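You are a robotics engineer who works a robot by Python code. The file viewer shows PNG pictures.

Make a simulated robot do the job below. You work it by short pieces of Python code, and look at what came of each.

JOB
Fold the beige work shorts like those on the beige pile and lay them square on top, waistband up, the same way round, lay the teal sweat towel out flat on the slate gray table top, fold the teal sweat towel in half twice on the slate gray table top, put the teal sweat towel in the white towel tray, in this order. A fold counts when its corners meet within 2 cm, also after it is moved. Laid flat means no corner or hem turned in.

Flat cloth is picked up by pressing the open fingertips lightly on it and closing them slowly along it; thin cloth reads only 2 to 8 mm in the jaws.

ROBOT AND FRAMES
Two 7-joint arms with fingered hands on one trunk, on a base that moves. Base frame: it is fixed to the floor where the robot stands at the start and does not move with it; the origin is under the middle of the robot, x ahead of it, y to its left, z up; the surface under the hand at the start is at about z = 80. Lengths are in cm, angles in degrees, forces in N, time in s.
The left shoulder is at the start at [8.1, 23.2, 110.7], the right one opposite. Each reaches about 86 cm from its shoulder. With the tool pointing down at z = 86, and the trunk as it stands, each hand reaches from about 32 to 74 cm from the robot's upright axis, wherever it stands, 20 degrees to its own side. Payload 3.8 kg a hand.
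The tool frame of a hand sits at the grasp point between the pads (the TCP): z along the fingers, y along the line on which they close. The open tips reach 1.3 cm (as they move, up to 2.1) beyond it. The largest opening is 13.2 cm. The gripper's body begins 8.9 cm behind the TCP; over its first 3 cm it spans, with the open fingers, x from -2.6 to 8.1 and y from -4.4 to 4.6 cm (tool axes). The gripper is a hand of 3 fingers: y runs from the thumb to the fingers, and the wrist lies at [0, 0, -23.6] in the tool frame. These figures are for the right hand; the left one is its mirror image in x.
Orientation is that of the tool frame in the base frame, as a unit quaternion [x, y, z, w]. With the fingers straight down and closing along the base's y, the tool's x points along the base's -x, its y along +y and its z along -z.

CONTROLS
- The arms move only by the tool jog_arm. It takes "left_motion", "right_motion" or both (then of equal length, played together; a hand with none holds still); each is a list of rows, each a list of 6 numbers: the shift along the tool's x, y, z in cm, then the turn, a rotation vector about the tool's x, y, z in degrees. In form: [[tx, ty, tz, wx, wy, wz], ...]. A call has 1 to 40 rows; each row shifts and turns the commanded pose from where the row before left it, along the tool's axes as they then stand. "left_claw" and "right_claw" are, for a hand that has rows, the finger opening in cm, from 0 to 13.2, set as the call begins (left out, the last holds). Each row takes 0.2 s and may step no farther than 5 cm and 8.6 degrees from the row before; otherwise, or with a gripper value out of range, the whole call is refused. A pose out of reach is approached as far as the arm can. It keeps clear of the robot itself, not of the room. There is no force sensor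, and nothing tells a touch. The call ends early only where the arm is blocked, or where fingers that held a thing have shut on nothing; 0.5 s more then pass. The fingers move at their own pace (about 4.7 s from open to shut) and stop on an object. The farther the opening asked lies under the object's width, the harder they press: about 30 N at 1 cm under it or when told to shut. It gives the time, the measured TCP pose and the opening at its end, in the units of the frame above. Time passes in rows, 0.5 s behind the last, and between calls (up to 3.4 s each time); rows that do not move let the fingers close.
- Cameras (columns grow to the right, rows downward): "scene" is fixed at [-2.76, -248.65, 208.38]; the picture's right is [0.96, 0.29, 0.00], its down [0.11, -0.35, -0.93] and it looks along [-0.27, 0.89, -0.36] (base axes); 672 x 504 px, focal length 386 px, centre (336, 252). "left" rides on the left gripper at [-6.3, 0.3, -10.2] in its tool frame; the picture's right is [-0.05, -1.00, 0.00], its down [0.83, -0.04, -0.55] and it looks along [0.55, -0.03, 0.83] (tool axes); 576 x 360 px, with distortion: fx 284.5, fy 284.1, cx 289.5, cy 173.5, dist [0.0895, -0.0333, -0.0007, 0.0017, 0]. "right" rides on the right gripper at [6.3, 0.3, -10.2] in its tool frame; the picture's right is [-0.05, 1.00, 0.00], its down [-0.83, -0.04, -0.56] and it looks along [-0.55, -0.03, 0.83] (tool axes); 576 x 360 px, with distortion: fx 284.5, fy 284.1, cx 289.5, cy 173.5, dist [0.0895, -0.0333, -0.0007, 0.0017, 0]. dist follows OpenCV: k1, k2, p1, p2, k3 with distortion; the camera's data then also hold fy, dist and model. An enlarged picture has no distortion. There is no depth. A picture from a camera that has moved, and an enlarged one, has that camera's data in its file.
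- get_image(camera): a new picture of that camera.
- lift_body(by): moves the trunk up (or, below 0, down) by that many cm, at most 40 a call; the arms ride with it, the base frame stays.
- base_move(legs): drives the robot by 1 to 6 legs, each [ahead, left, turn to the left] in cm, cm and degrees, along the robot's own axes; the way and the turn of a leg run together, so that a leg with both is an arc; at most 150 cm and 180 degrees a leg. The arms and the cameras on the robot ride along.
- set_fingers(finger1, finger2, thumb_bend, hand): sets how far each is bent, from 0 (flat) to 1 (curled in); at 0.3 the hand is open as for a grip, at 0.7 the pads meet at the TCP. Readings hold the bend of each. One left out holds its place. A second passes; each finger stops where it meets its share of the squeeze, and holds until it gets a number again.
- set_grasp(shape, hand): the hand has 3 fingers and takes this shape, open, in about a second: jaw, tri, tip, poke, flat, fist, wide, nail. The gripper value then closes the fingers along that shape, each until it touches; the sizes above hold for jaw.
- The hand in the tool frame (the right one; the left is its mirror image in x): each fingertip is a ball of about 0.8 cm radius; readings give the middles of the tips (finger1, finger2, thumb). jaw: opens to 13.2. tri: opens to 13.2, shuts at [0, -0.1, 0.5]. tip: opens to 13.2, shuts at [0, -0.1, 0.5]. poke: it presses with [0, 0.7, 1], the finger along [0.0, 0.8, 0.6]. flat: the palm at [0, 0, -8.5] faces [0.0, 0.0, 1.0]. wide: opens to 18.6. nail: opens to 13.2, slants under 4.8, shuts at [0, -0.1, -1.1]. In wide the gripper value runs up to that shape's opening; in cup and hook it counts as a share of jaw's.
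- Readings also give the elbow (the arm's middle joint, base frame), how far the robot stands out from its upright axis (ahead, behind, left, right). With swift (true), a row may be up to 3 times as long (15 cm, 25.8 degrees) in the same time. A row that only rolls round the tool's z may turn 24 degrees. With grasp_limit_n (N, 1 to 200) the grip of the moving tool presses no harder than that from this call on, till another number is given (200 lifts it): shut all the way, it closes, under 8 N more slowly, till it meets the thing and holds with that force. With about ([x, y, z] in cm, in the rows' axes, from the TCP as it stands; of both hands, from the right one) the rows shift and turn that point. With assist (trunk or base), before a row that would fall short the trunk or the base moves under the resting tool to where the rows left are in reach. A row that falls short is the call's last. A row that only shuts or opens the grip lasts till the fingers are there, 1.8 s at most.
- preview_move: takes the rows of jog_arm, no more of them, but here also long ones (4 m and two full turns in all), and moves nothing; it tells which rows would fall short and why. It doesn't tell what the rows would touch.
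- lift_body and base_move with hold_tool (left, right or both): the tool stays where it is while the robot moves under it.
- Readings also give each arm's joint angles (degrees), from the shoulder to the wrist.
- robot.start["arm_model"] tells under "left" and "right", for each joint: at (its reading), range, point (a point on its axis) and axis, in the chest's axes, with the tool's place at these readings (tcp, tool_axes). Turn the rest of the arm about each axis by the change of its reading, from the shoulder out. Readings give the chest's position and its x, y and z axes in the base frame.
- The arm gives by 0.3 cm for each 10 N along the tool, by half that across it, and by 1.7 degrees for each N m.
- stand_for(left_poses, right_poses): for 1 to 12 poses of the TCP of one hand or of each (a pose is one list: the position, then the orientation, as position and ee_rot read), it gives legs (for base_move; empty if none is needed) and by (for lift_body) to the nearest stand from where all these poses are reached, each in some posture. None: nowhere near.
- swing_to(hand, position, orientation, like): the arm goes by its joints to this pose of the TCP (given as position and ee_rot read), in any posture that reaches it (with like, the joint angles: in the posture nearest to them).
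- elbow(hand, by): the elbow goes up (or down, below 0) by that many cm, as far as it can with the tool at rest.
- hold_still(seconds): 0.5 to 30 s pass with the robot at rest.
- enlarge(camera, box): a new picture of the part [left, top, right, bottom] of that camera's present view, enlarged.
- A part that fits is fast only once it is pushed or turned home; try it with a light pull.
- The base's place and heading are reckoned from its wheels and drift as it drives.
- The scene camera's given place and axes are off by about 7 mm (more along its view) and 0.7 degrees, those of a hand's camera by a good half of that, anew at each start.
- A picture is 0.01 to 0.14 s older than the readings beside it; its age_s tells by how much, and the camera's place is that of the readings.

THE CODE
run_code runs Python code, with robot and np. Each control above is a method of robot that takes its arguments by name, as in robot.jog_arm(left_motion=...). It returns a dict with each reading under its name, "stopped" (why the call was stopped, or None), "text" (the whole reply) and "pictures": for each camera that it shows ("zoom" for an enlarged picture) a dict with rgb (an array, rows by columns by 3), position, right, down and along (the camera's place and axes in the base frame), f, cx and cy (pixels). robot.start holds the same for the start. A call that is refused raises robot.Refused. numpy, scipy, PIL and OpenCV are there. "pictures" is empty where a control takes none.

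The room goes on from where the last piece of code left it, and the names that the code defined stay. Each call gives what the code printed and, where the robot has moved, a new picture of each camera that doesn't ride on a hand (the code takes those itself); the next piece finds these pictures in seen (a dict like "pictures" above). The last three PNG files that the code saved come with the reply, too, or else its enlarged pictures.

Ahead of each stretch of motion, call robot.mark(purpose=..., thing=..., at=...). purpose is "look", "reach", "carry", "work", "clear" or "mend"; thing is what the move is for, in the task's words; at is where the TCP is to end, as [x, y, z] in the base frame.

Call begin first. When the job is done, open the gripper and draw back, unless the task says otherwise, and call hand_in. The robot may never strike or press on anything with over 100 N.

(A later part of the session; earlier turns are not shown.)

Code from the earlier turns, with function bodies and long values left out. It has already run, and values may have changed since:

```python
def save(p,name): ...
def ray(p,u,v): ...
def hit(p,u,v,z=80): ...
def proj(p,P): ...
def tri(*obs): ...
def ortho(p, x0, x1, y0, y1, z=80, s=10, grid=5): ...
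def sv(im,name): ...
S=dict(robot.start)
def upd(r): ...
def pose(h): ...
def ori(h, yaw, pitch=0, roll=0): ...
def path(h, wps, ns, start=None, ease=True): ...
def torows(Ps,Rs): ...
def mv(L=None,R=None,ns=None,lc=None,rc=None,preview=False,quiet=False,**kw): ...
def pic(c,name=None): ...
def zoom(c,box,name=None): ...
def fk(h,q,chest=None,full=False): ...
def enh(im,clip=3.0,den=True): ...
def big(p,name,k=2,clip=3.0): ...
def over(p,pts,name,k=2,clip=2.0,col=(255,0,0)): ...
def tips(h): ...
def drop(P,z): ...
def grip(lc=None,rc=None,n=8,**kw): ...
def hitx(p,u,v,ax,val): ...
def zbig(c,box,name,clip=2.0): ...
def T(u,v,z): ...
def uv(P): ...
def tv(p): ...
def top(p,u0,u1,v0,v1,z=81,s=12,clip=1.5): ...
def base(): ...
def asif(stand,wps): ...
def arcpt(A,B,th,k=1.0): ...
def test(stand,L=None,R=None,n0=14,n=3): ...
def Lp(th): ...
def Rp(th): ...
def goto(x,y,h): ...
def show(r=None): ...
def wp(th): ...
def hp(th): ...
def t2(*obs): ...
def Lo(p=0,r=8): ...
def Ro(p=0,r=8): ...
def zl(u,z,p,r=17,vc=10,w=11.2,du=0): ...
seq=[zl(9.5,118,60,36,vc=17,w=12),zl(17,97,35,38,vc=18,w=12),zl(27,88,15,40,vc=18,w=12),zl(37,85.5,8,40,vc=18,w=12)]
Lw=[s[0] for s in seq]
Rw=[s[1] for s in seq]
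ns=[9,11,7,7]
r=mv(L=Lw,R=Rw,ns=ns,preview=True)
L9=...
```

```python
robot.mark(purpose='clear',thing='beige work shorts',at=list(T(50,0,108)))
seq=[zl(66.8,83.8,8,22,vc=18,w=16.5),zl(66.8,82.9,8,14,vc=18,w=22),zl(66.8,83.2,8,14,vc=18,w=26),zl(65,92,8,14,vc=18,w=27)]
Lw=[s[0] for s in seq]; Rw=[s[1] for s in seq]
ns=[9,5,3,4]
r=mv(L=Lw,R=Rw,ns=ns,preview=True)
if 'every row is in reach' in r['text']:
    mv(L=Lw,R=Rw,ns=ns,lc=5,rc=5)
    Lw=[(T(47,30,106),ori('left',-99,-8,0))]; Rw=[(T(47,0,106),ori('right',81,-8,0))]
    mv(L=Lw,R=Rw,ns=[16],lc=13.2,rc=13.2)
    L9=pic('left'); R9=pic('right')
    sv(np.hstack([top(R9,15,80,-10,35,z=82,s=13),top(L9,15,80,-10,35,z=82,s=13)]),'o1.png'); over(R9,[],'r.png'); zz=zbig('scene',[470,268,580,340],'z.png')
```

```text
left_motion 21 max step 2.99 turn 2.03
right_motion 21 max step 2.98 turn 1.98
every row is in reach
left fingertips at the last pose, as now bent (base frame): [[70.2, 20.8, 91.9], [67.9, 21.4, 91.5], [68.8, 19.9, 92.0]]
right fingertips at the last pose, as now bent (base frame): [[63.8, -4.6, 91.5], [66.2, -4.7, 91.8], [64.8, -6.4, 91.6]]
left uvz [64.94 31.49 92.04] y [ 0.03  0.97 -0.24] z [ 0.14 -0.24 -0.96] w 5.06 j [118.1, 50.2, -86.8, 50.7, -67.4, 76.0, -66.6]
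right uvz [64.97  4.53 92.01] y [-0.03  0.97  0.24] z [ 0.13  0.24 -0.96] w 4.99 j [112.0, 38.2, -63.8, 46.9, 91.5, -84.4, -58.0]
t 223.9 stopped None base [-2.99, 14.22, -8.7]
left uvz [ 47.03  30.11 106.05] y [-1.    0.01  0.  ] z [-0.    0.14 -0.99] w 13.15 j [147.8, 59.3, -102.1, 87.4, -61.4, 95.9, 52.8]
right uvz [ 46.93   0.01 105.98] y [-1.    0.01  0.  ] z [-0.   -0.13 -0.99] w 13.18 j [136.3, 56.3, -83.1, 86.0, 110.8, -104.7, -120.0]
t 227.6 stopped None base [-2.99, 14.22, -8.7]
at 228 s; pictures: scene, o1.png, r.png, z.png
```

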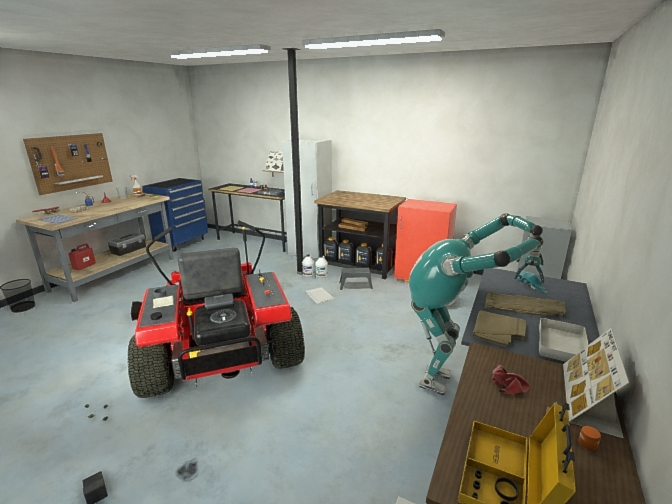

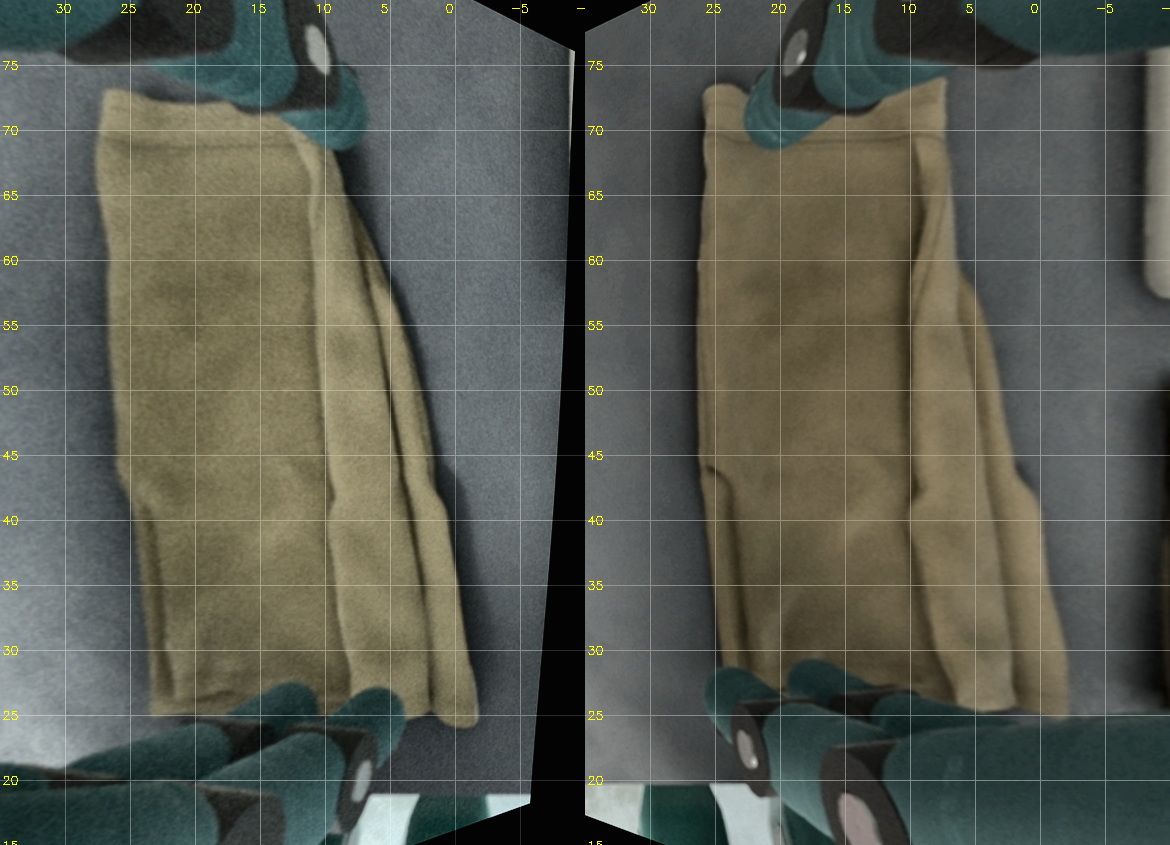

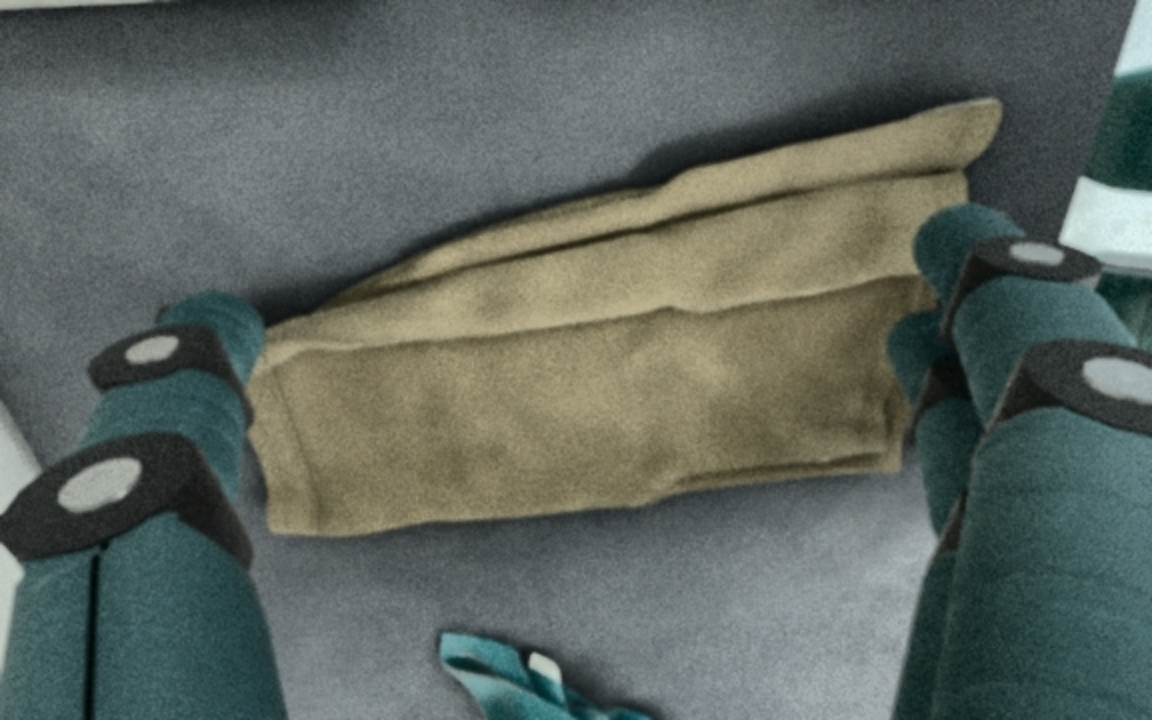

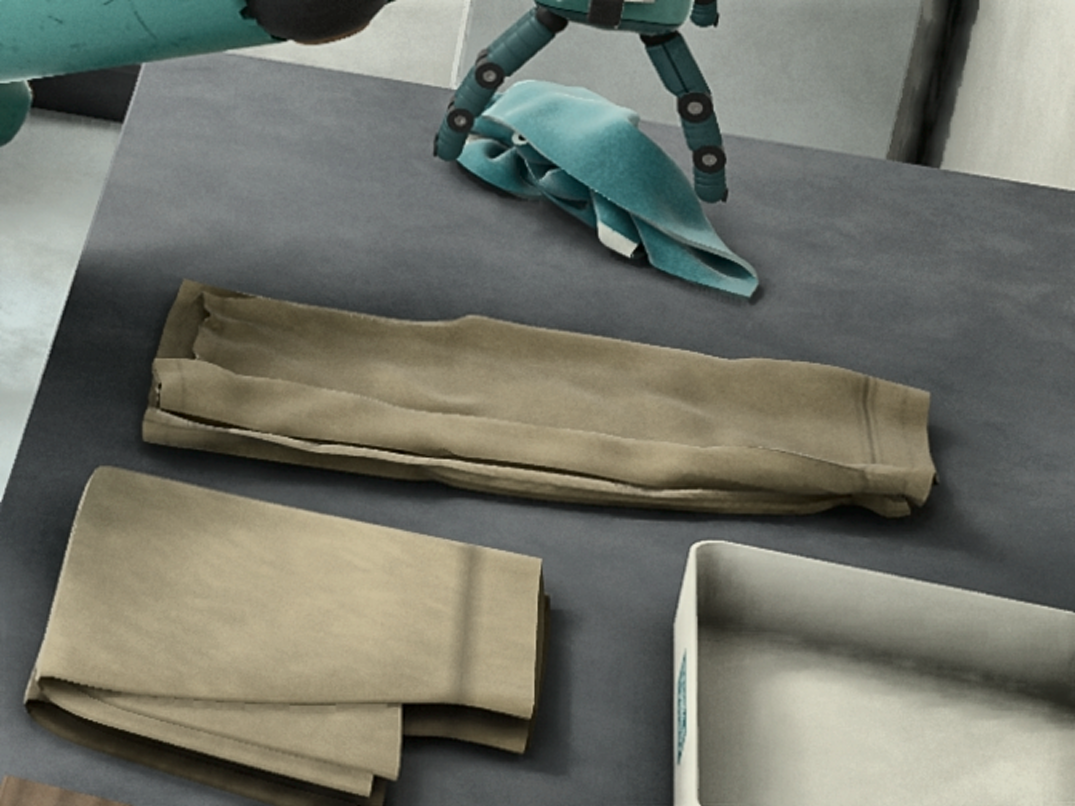

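```python
CM={}   # commanded poses
def cur(h):
    p,R=pose(h)
    if h in CM and np.linalg.norm(CM[h][0]-p)<1.2 and (CM[h][1].inv()*R).magnitude()<0.06: return CM[h]
    return p,R
def mv(L=None,R=None,ns=None,lc=None,rc=None,preview=False,quiet=False,**kw):
    a={};end={}
    for h,w in(('left',L),('right',R)):
        if w is not None:
            Ps,Rs=path(h,w,ns,start=cur(h)); a[h+'_motion']=torows(Ps,Rs); end[h]=(Ps[-1],Rs[-1])
    ms=max(np.linalg.norm(np.array(v)[:,:3],axis=1).max() for v in a.values()); mw=max(np.linalg.norm(np.array(v)[:,3:],axis=1).max() for v in a.values())
    r=robot.preview_move(**a); ok='every row is in reach' in r['text']
    if preview or not ok or ms>5 or mw>8.6:
        print('PREVIEW max step %.2f turn %.2f'%(ms,mw)); print('\n'.join(l for l in r['text'].split('\n') if 'fingertips' not in l))
        if preview: return r
        raise RuntimeError('not run')
    if lc is not None: a['left_claw']=lc
    if rc is not None: a['right_claw']=rc
    r=upd(robot.jog_arm(**a,**kw)); CM.update(end)
    if r.get('stopped') or 'out of reach' in r['text']: CM.clear()
    if not quiet: show()
    return r
_goto=goto
def goto(x,y,h): CM.clear(); return _goto(x,y,h)
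robot.mark(purpose='mend',thing='folded-back side seam of the beige work shorts',at=list(T(35.5,-4,81.9)))
Lw=[(T(33,22,92),ori('left',-99,20,0)),(T(30,20,85),ori('left',-99,22,0))]
Rw=[(T(37,9,93),ori('right',81,6,0)),(T(36,11.5,85),ori('right',81,8,0))]
mv(L=Lw,R=Rw,ns=[14,8],lc=1.5)
L9=pic('left'); R9=pic('right')
over(L9,drop(tips('left'),81),'l.png'); over(R9,drop(tips('right'),81),'r.png')
```

```text
left uvz [29.96 19.98 84.96] y [-1.    0.01 -0.  ] z [-0.   -0.37 -0.93] w 1.38 j [127.6, 68.9, -106.5, 137.4, -90.0, 42.3, 91.5]
right uvz [36.06 11.42 85.01] y [-1.  0. -0.] z [ 0.    0.14 -0.99] w 13.18 j [117.0, 51.8, -86.5, 117.6, 94.1, -69.9, -89.3]
t 232.5 stopped None base [-2.99, 14.23, -8.7]
at 232 s; pictures: scene, l.png, r.png
```

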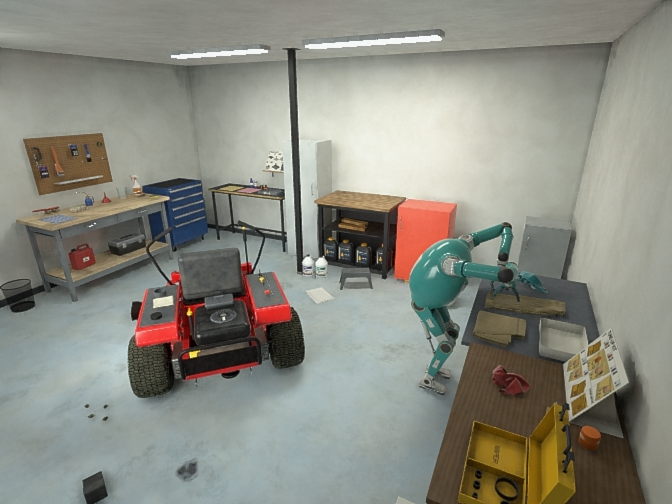

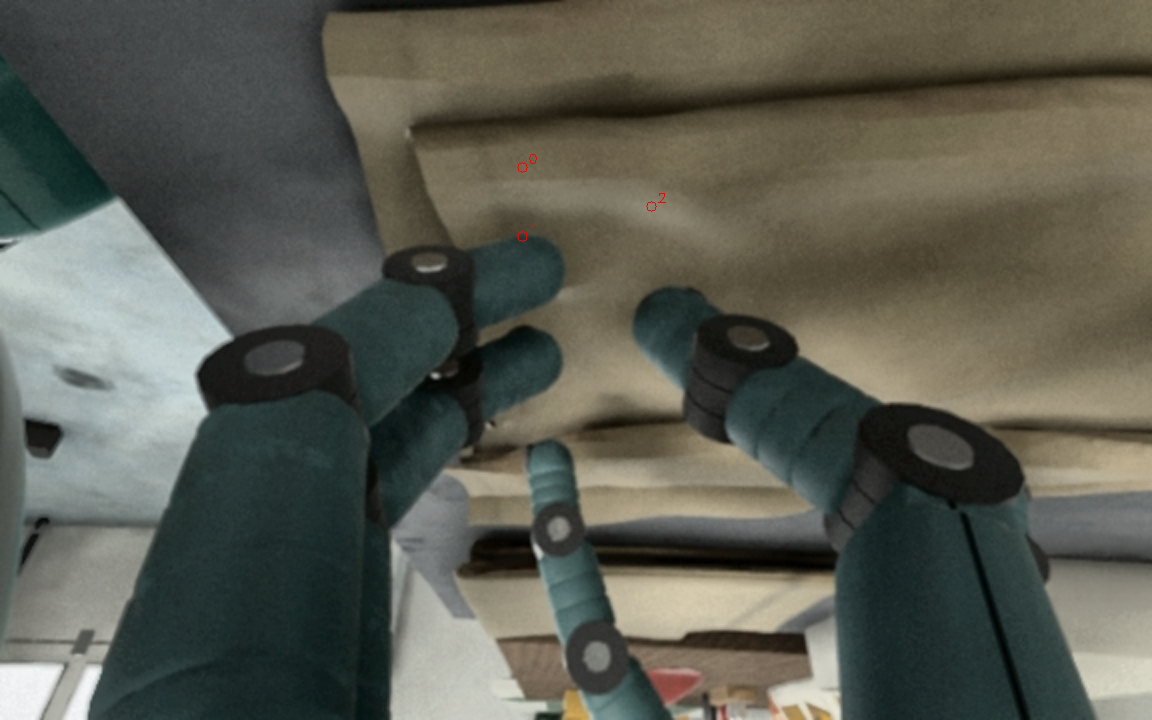

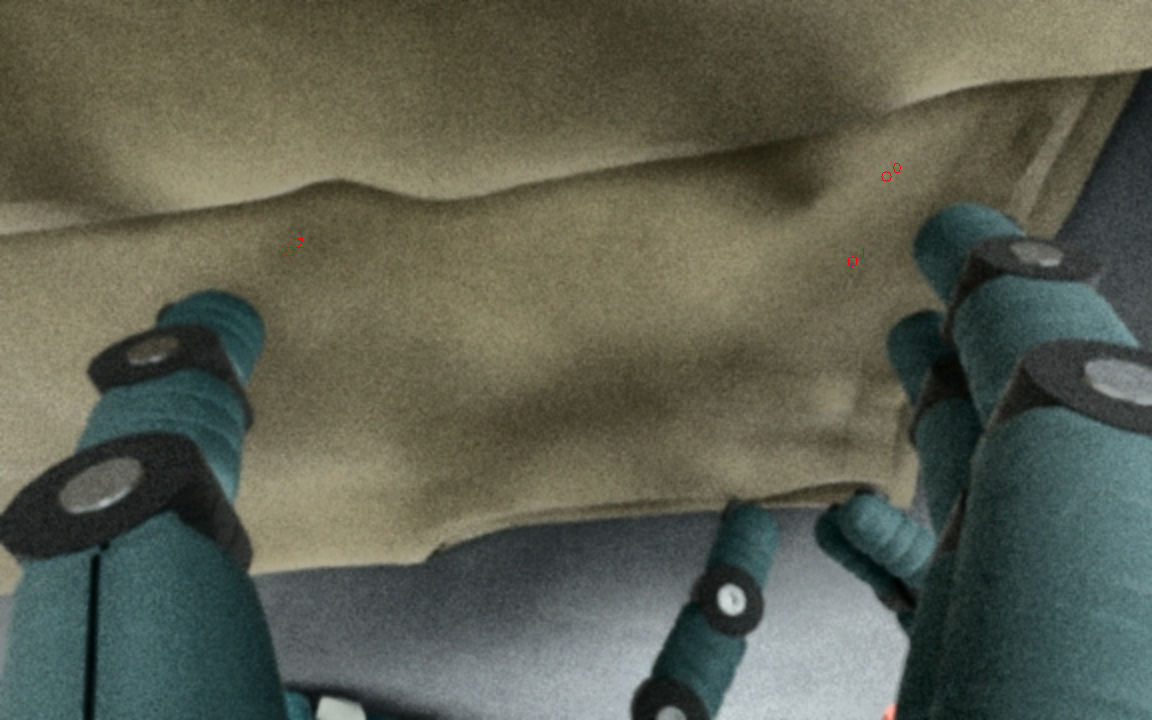

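```python
mv(L=[(T(29.8,19.7,81.85),None)],ns=[5])
print(S['left_fingertips'])
mv(L=[(T(27.8,21.6,81.85),None)],ns=[7])
L9=pic('left'); R9=pic('right')
over(L9,[],'l.png'); zz=zbig('scene',[470,280,550,340],'z.png')
```

```text
left uvz [29.68 19.64 82.15] y [-1.    0.01  0.  ] z [-0.   -0.38 -0.93] w 1.47 j [124.7, 66.1, -108.8, 136.8, -97.0, 40.0, 95.7]
right uvz [36.03 11.41 85.03] y [-1.  0. -0.] z [ 0.    0.14 -0.99] w 13.18 j [117.2, 51.9, -86.3, 117.7, 94.2, -70.0, -89.3]
t 233.9 stopped None base [-3.0, 14.23, -8.7]
[[-1.23, 1.4, 0.37], [1.22, 1.54, 0.58], [0.0, -1.7, 0.32]]
left uvz [27.92 21.38 82.19] y [-1.    0.01 -0.  ] z [-0.   -0.38 -0.93] w 1.31 j [123.9, 70.3, -109.4, 141.5, -100.5, 40.5, 97.1]
right uvz [36.04 11.39 85.02] y [-1.  0. -0.] z [ 0.    0.14 -0.99] w 13.18 j [117.2, 51.9, -86.3, 117.7, 94.3, -70.0, -89.3]
t 235.8 stopped None base [-2.99, 14.22, -8.7]
at 236 s; pictures: scene, l.png, z.png
```

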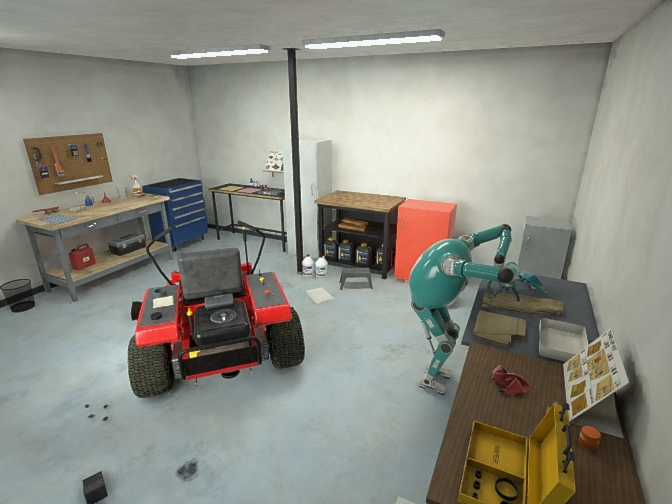

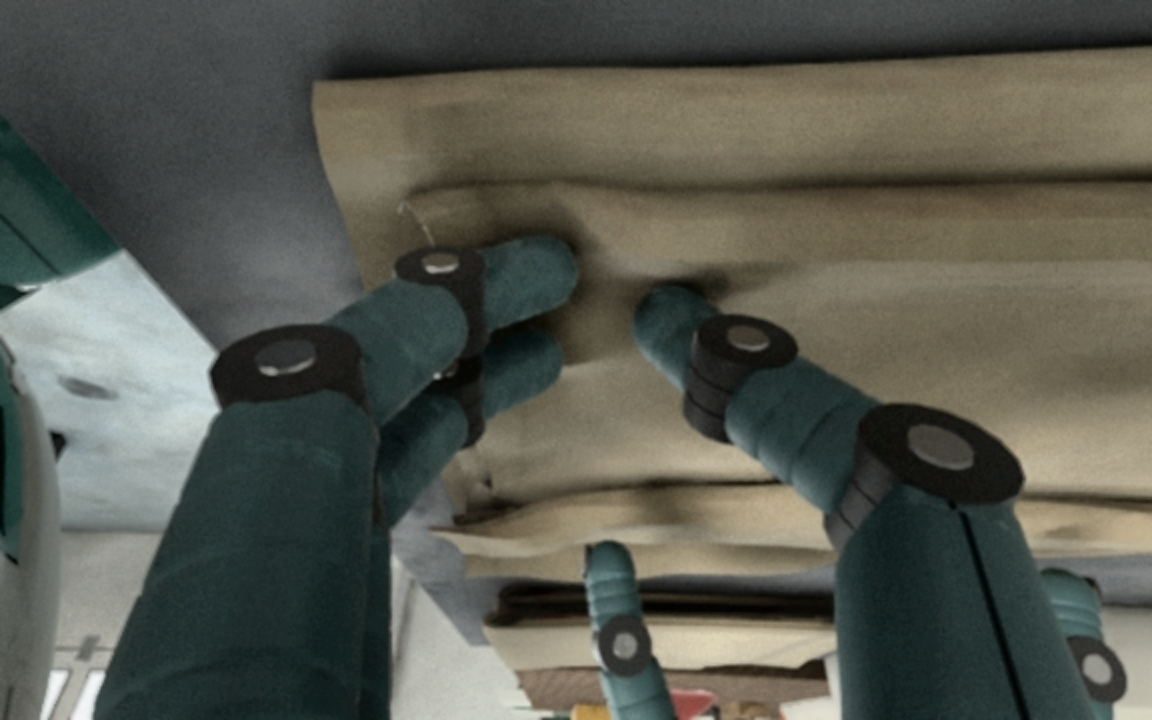

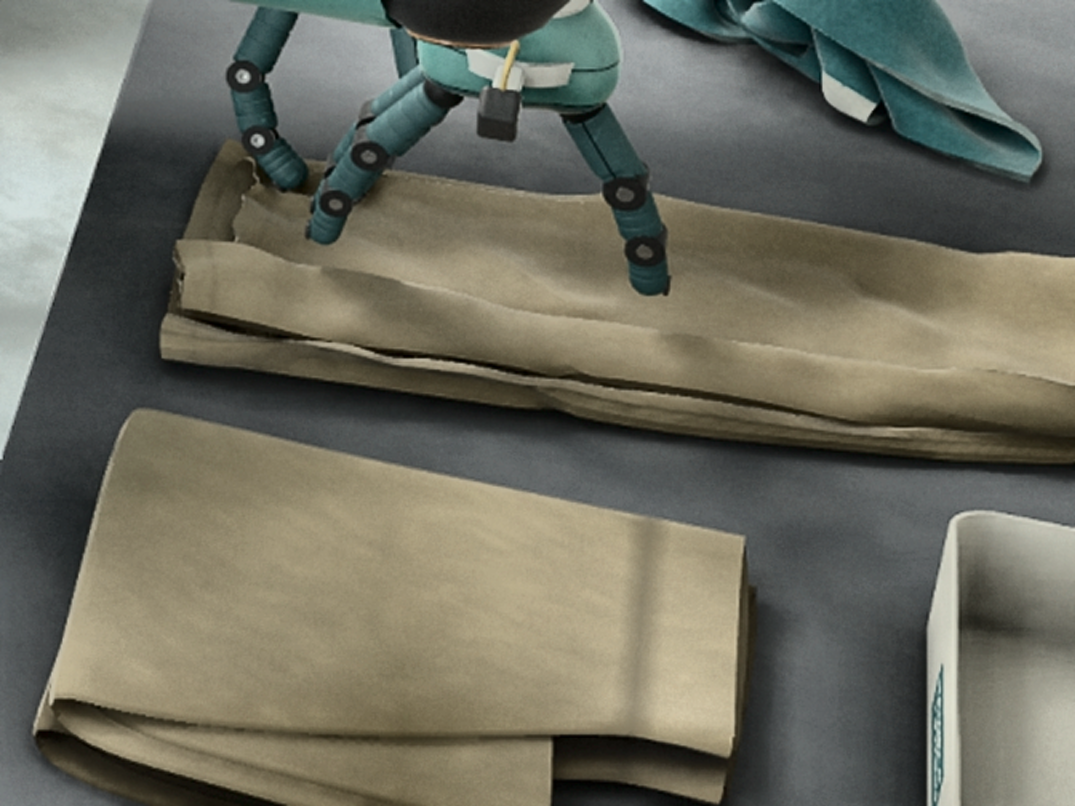

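```python
mv(L=[(T(28.3,21.4,84.5),ori('left',-99,16,0)),(T(28.4,21.4,84.3),ori('left',-99,12,0)),(T(28.4,21.4,82.35),ori('left',-99,12,0))],ns=[3,3,4],lc=4.2)
grip(lc=0,n=2)
mv(L=[(T(28.2,21.7,84.6),None)],ns=[4])
L9=pic('left'); R9=pic('right')
over(L9,[],'l.png'); over(R9,[],'r.png'); zz=zbig('scene',[470,280,530,325],'z.png')
```

```text
left uvz [28.36 21.39 82.36] y [-1.    0.01  0.  ] z [-0.   -0.21 -0.98] w 4.03 j [129.1, 62.0, -109.2, 138.3, -94.7, 49.2, 100.8]
right uvz [36.05 11.41 85.03] y [-1.  0. -0.] z [ 0.    0.14 -0.99] w 13.18 j [117.1, 51.9, -86.4, 117.7, 94.2, -70.0, -89.3]
t 238.1 stopped None base [-2.99, 14.22, -8.7]
left uvz [28.37 21.37 82.38] y [-1.    0.01 -0.  ] z [-0.   -0.21 -0.98] w 0.0 j [129.1, 62.0, -109.1, 138.3, -94.7, 49.2, 100.8]
right uvz [36.05 11.41 85.02] y [-1.  0. -0.] z [ 0.    0.14 -0.99] w 13.18 j [117.1, 51.9, -86.4, 117.6, 94.2, -70.0, -89.3]
t 240.9 stopped None base [-2.99, 14.22, -8.7]
left uvz [28.2  21.69 84.55] y [-1.    0.01 -0.  ] z [-0.   -0.21 -0.98] w 0.0 j [132.5, 64.3, -108.4, 139.4, -89.9, 50.1, 98.4]
right uvz [36.05 11.41 85.03] y [-1.  0. -0.] z [ 0.    0.14 -0.99] w 13.18 j [117.2, 51.9, -86.3, 117.7, 94.3, -70.0, -89.3]
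t 242.0 stopped None base [-2.99, 14.23, -8.7]
at 242 s; pictures: scene, l.png, r.png, z.png
```

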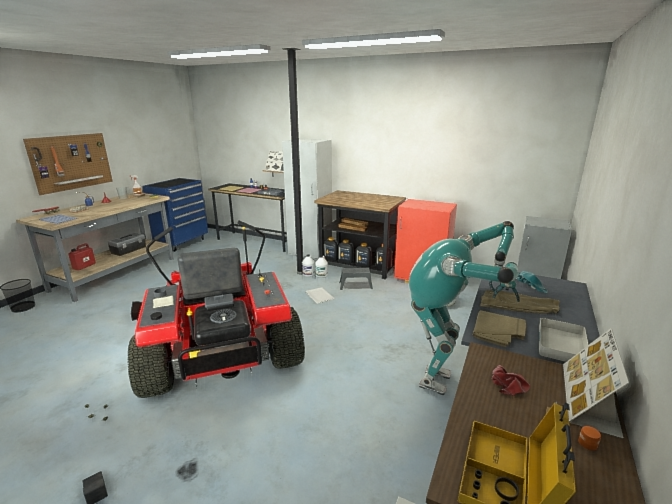

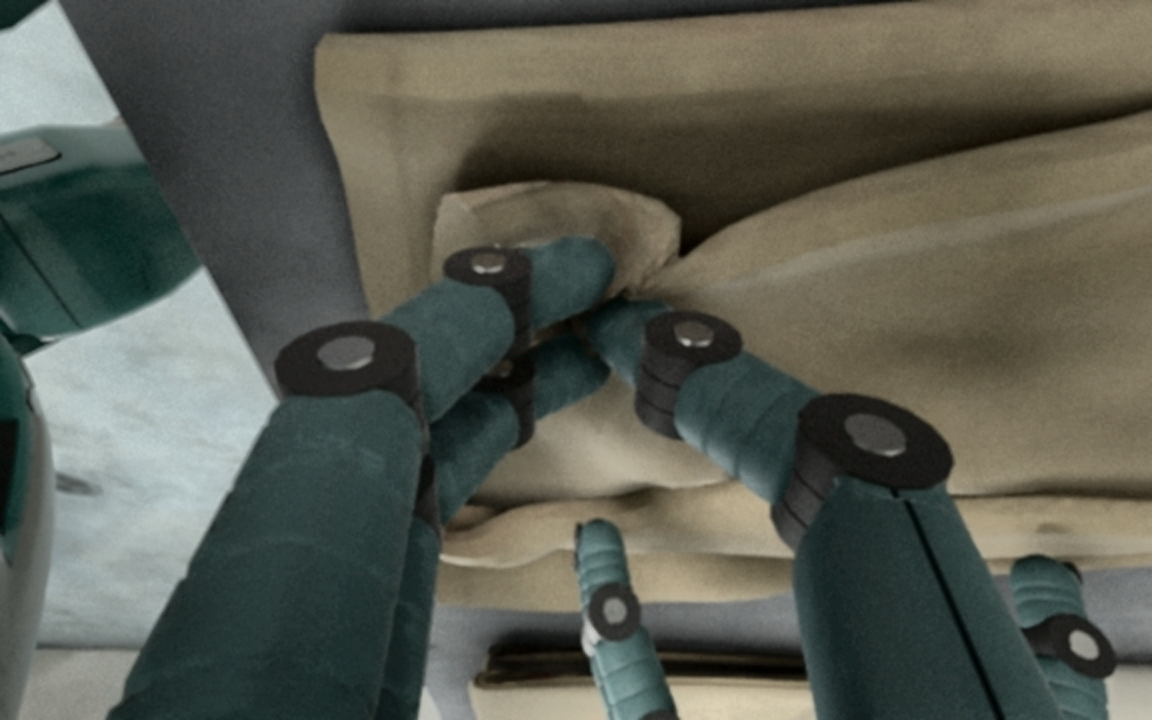

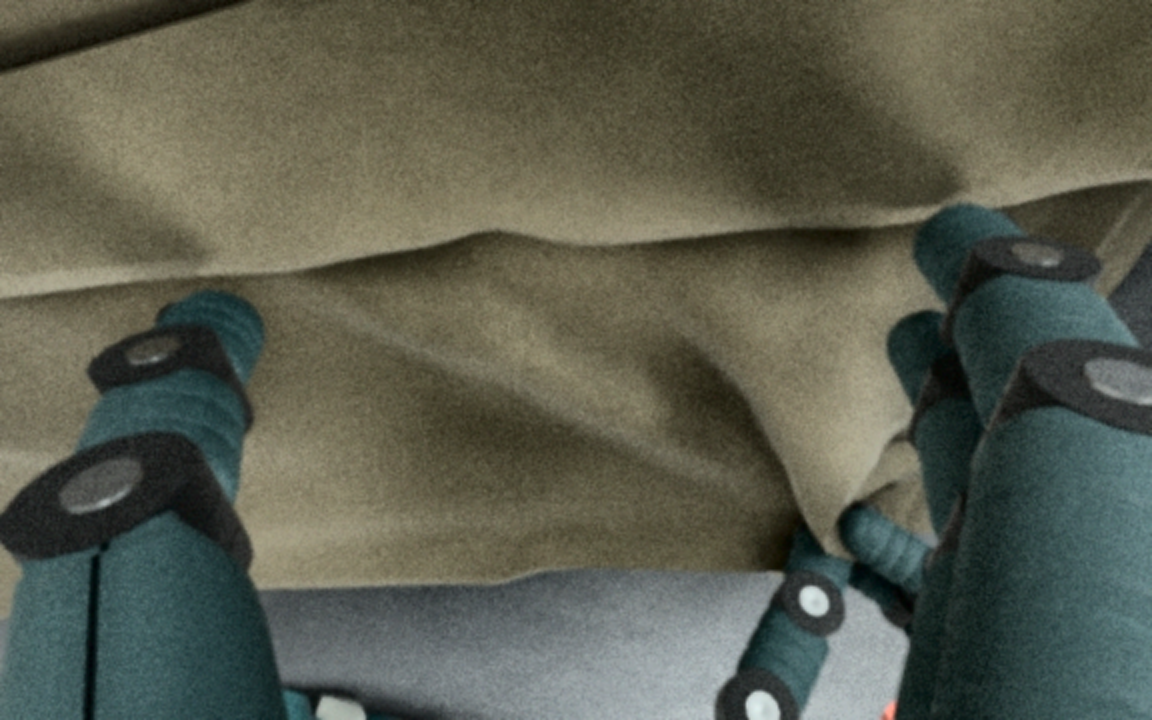

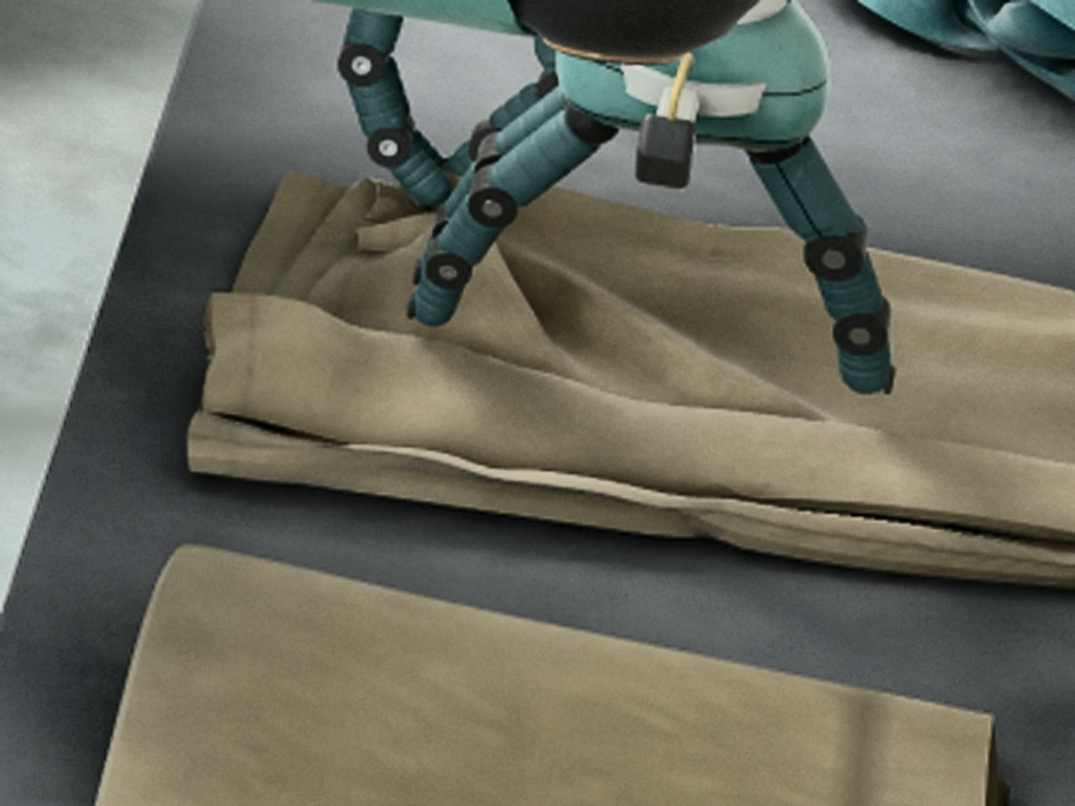

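```python
print('B',[uv(hit(L9,320/2,38/2,z)) for z in(80.7,81.3)],'Bedge',uv(hit(L9,900/2,2/2,81)))
print('A',[uv(hit(L9,442/2,195/2,z)) for z in(82,83,84)], t2((L9,442,195,2),(zz,365,180,1.6)), t2((L9,320,38,2),(zz,287,172,1.6)))
print('Aedge',[uv(hit(L9,1140/2,112/2,z)) for z in(81.5,82.5)])
```

```text
B [array([22.92, 25.67, 80.7 ]), array([23.16, 25.88, 81.3 ])] Bedge [33.86 26.81 81.  ]
A [array([25.16, 23.13, 82.  ]), array([25.41, 23.75, 83.  ]), array([25.67, 24.36, 84.  ])] (array([26.38, 24.23, 83.7 ]), [0.76, 0.76]) (array([23.89, 26.26, 82.4 ]), [0.26, 0.26])
Aedge [array([39.07, 25.15, 81.5 ]), array([38.12, 25.56, 82.5 ])]
at 242 s; pictures: none, as the robot has not moved
```

```python
mv(L=[(T(28.4,23.5,83.8),None),(T(28.4,23.5,83.0),None)],R=[(T(34.6,14.2,84.6),None),(T(34.6,14.2,82.3),None)],ns=[4,4])
mv(R=[(T(34.4,7,82.3),ori('right',81,2,0)),(T(34.0,-3.2,82.2),ori('right',81,0,0)),(T(34.0,-4,88),ori('right',81,0,0))],ns=[8,10,4])
L9=pic('left'); R9=pic('right')
over(R9,[],'r.png'); zz=zbig('scene',[470,275,580,345],'z.png')
```

```text
left uvz [28.38 23.48 82.99] y [-1.    0.01 -0.  ] z [-0.   -0.21 -0.98] w 0.0 j [129.8, 66.9, -110.5, 139.9, -93.3, 49.4, 96.6]
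right uvz [34.67 14.08 82.26] y [-1.  0.  0.] z [-0.    0.14 -0.99] w 13.18 j [116.0, 46.0, -88.7, 116.7, 90.1, -67.7, -84.2]
t 244.1 stopped None base [-2.99, 14.22, -8.7]
left uvz [28.37 23.47 82.97] y [-1.    0.01 -0.  ] z [-0.   -0.21 -0.98] w 0.0 j [129.3, 66.6, -110.7, 139.7, -93.8, 49.1, 96.8]
right uvz [34.12 -4.12 88.1 ] y [-1.  0. -0.] z [ 0. -0. -1.] w 13.09 j [119.3, 76.6, -89.4, 130.7, 98.4, -76.8, -101.4]
t 249.0 stopped None base [-2.99, 14.22, -8.7]
at 249 s; pictures: scene, r.png, z.png
```

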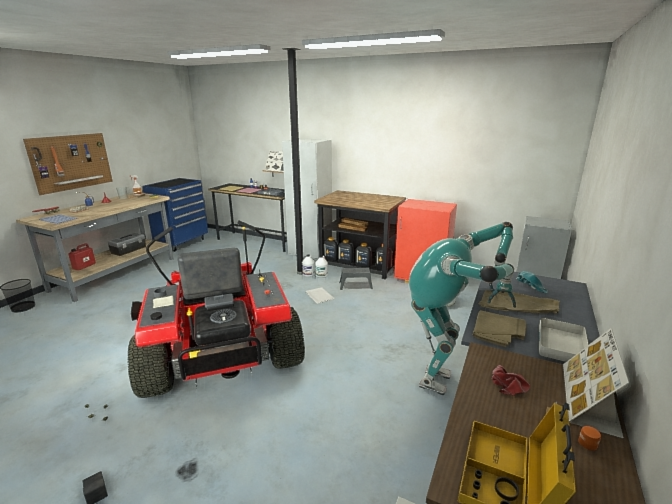

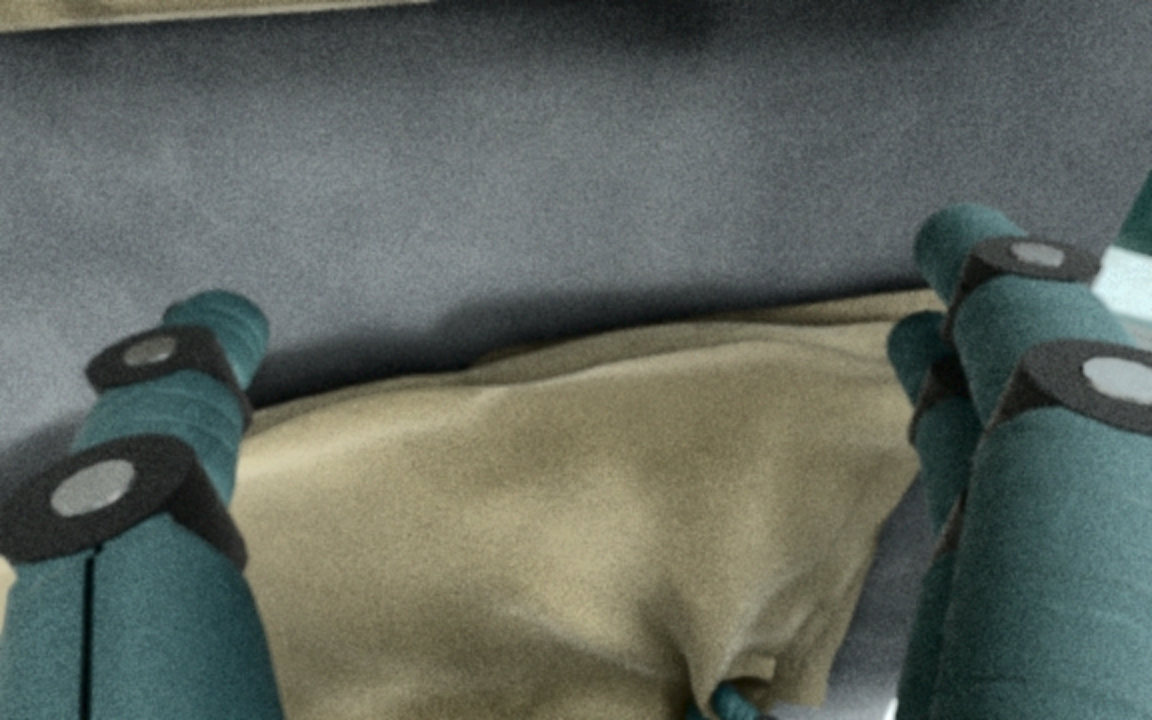

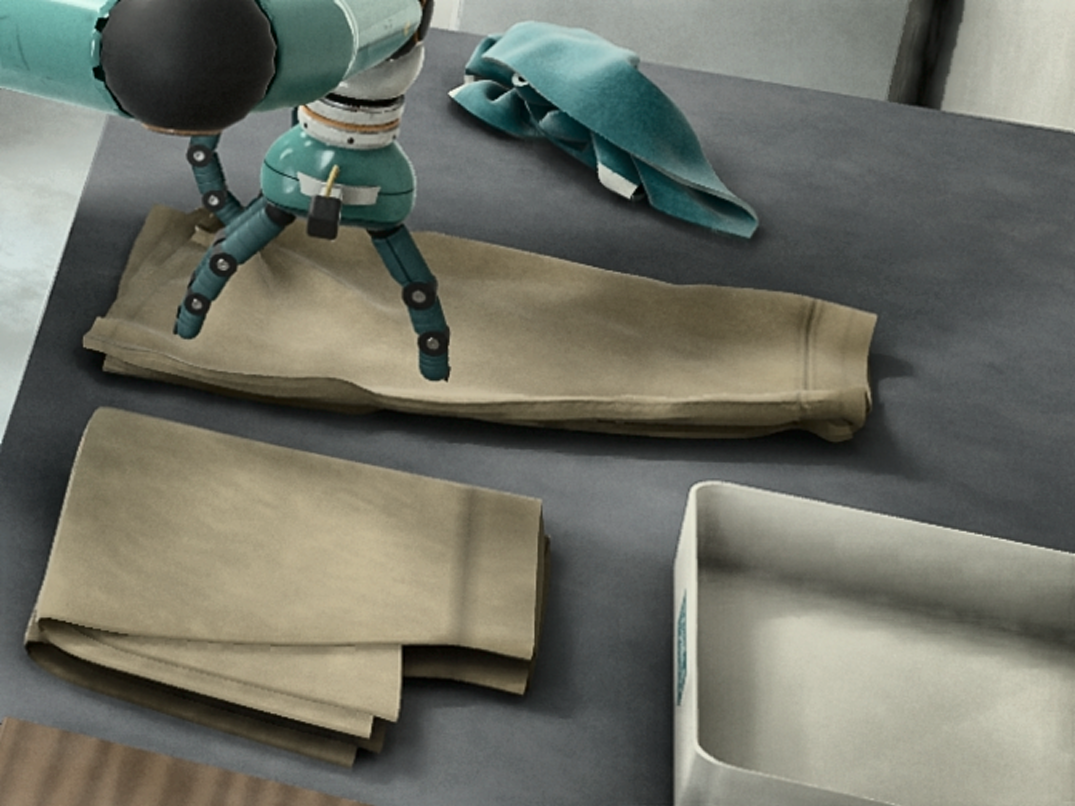

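```python
mv(L=[(T(28.4,23.5,82.0),ori('left',-99,6,0))],ns=[3],quiet=True)
mv(L=[(T(26.1,23.5,81.9),None)],ns=[8],lc=4.6)
robot.mark(purpose='reach',thing='fold line of the beige work shorts',at=list(T(43,5,82)))
mv(L=[(T(26.5,23.5,87),None),(T(42,27,103),ori('left',-99,-8,0))],R=[(T(35,-4,91),None),(T(44,-2,103),ori('right',81,-8,0))],ns=[3,11],lc=13.2,rc=13.2)
L9=pic('left'); R9=pic('right')
sv(np.hstack([top(R9,15,80,-10,35,z=82,s=13),top(L9,15,80,-10,35,z=82,s=13)]),'o1.png'); over(R9,[],'r.png'); zz=zbig('scene',[470,275,570,335],'z.png')
```

```text
left uvz [26.08 23.49 81.91] y [-1.    0.01  0.  ] z [-0.   -0.11 -0.99] w 2.34 j [129.5, 60.1, -110.3, 142.0, -97.0, 54.2, 106.6]
right uvz [34.08 -4.09 88.07] y [-1.  0. -0.] z [ 0. -0. -1.] w 13.09 j [119.3, 76.5, -89.4, 130.8, 98.3, -76.8, -101.3]
t 252.1 stopped None base [-2.99, 14.22, -8.7]
left uvz [ 41.92  26.97 102.97] y [-1.    0.01  0.  ] z [-0.    0.13 -0.99] w 13.18 j [148.1, 60.2, -101.4, 101.3, -60.5, 89.9, 64.5]
right uvz [ 43.99  -2.03 103.1 ] y [-1.  0.  0.] z [-0.   -0.14 -0.99] w 13.09 j [135.4, 62.8, -85.6, 98.1, 111.4, -100.0, -116.0]
t 255.4 stopped None base [-3.0, 14.22, -8.7]
at 255 s; pictures: scene, o1.png, r.png, z.png
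```

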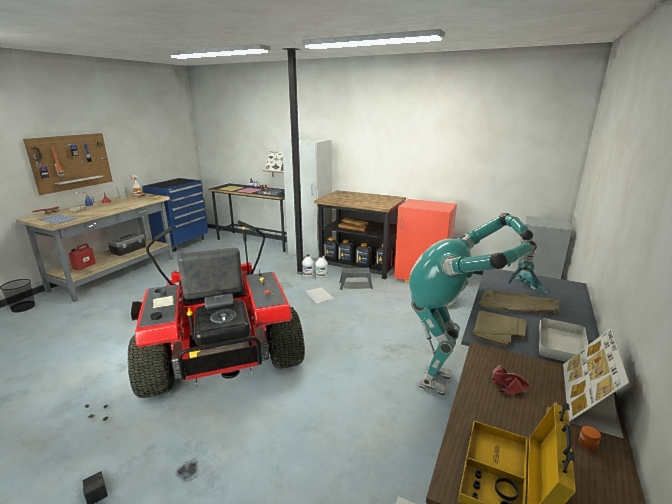

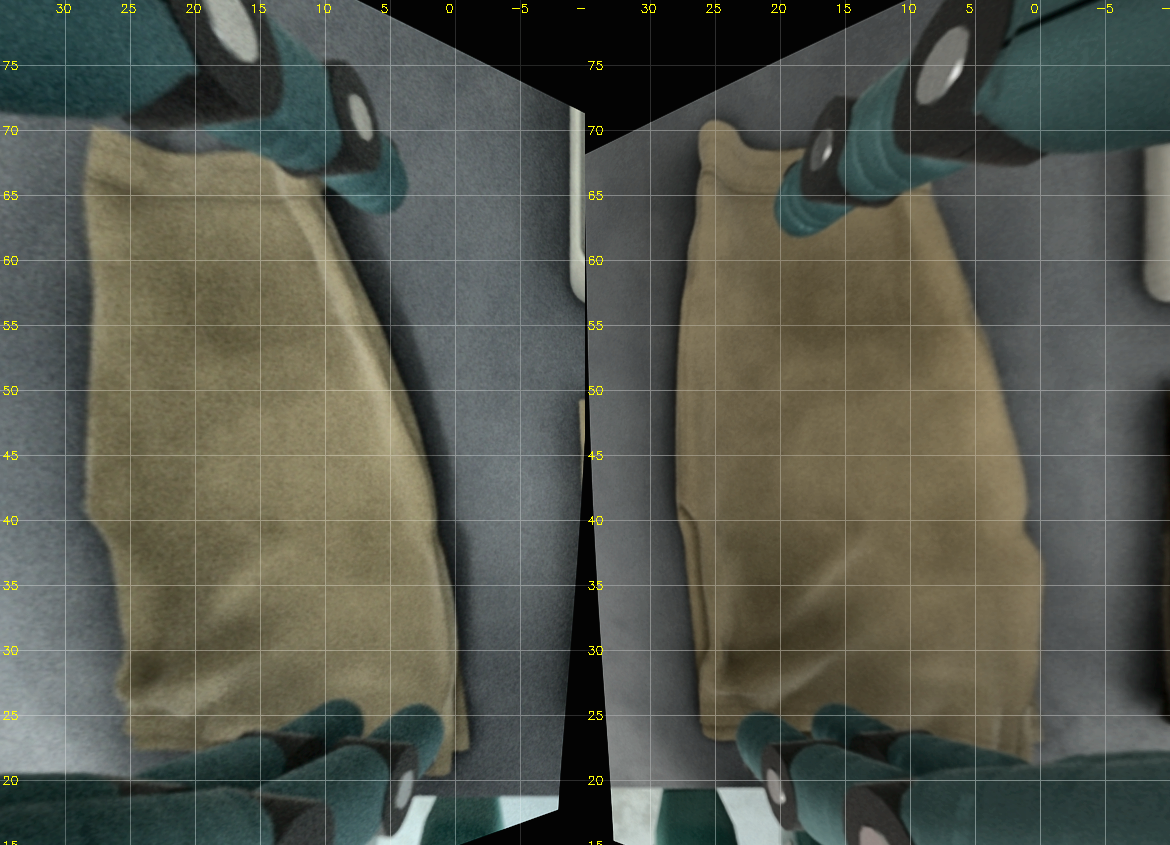

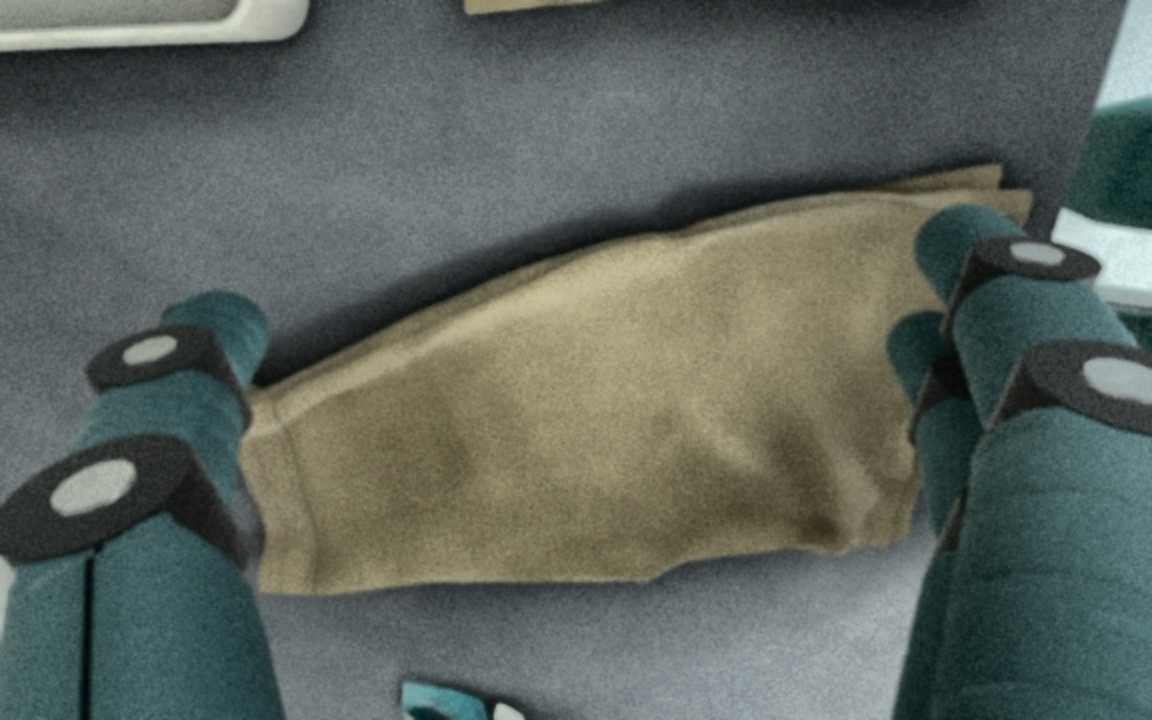

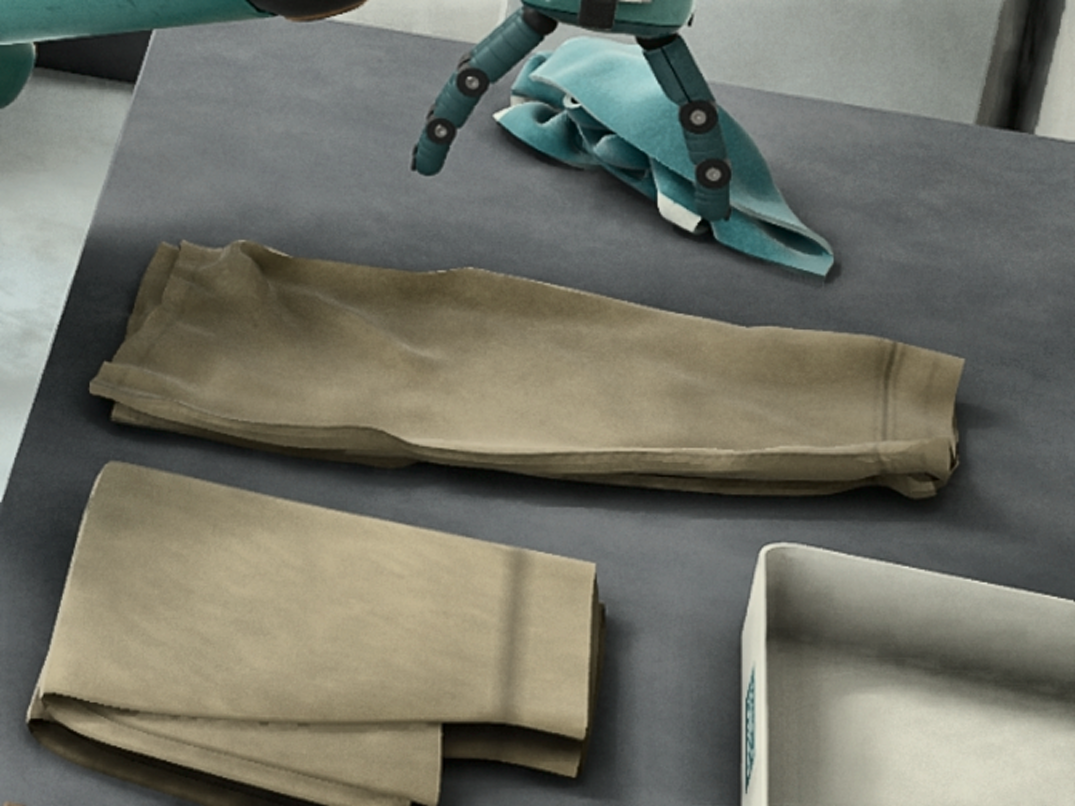

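```python
robot.mark(purpose='reach',thing='fold line of the beige work shorts',at=list(T(41.7,4.4,81.7)))
mv(L=[(T(42.6,24.5,88),ori('left',-99,0,0)),(T(42.6,24.3,81.6),None)],R=[(T(41.7,4.2,88),ori('right',81,0,0)),(T(41.7,4.4,81.4),None)],ns=[9,7],lc=7,rc=7)
L9=pic('left'); R9=pic('right')
over(L9,tips('left'),'l.png'); over(R9,tips('right'),'r.png'); zz=zbig('scene',[470,275,570,335],'z.png')
```

```text
left uvz [42.54 24.23 81.91] y [-1.    0.01  0.  ] z [-0. -0. -1.] w 6.94 j [128.2, 54.4, -109.1, 107.1, -77.5, 61.5, 72.2]
right uvz [41.75  4.32 81.83] y [-1.  0.  0.] z [-0. -0. -1.] w 6.91 j [116.5, 55.0, -93.1, 108.2, 94.7, -72.6, -102.8]
t 258.9 stopped None base [-3.0, 14.22, -8.7]
at 259 s; pictures: scene, l.png, r.png, z.png
```

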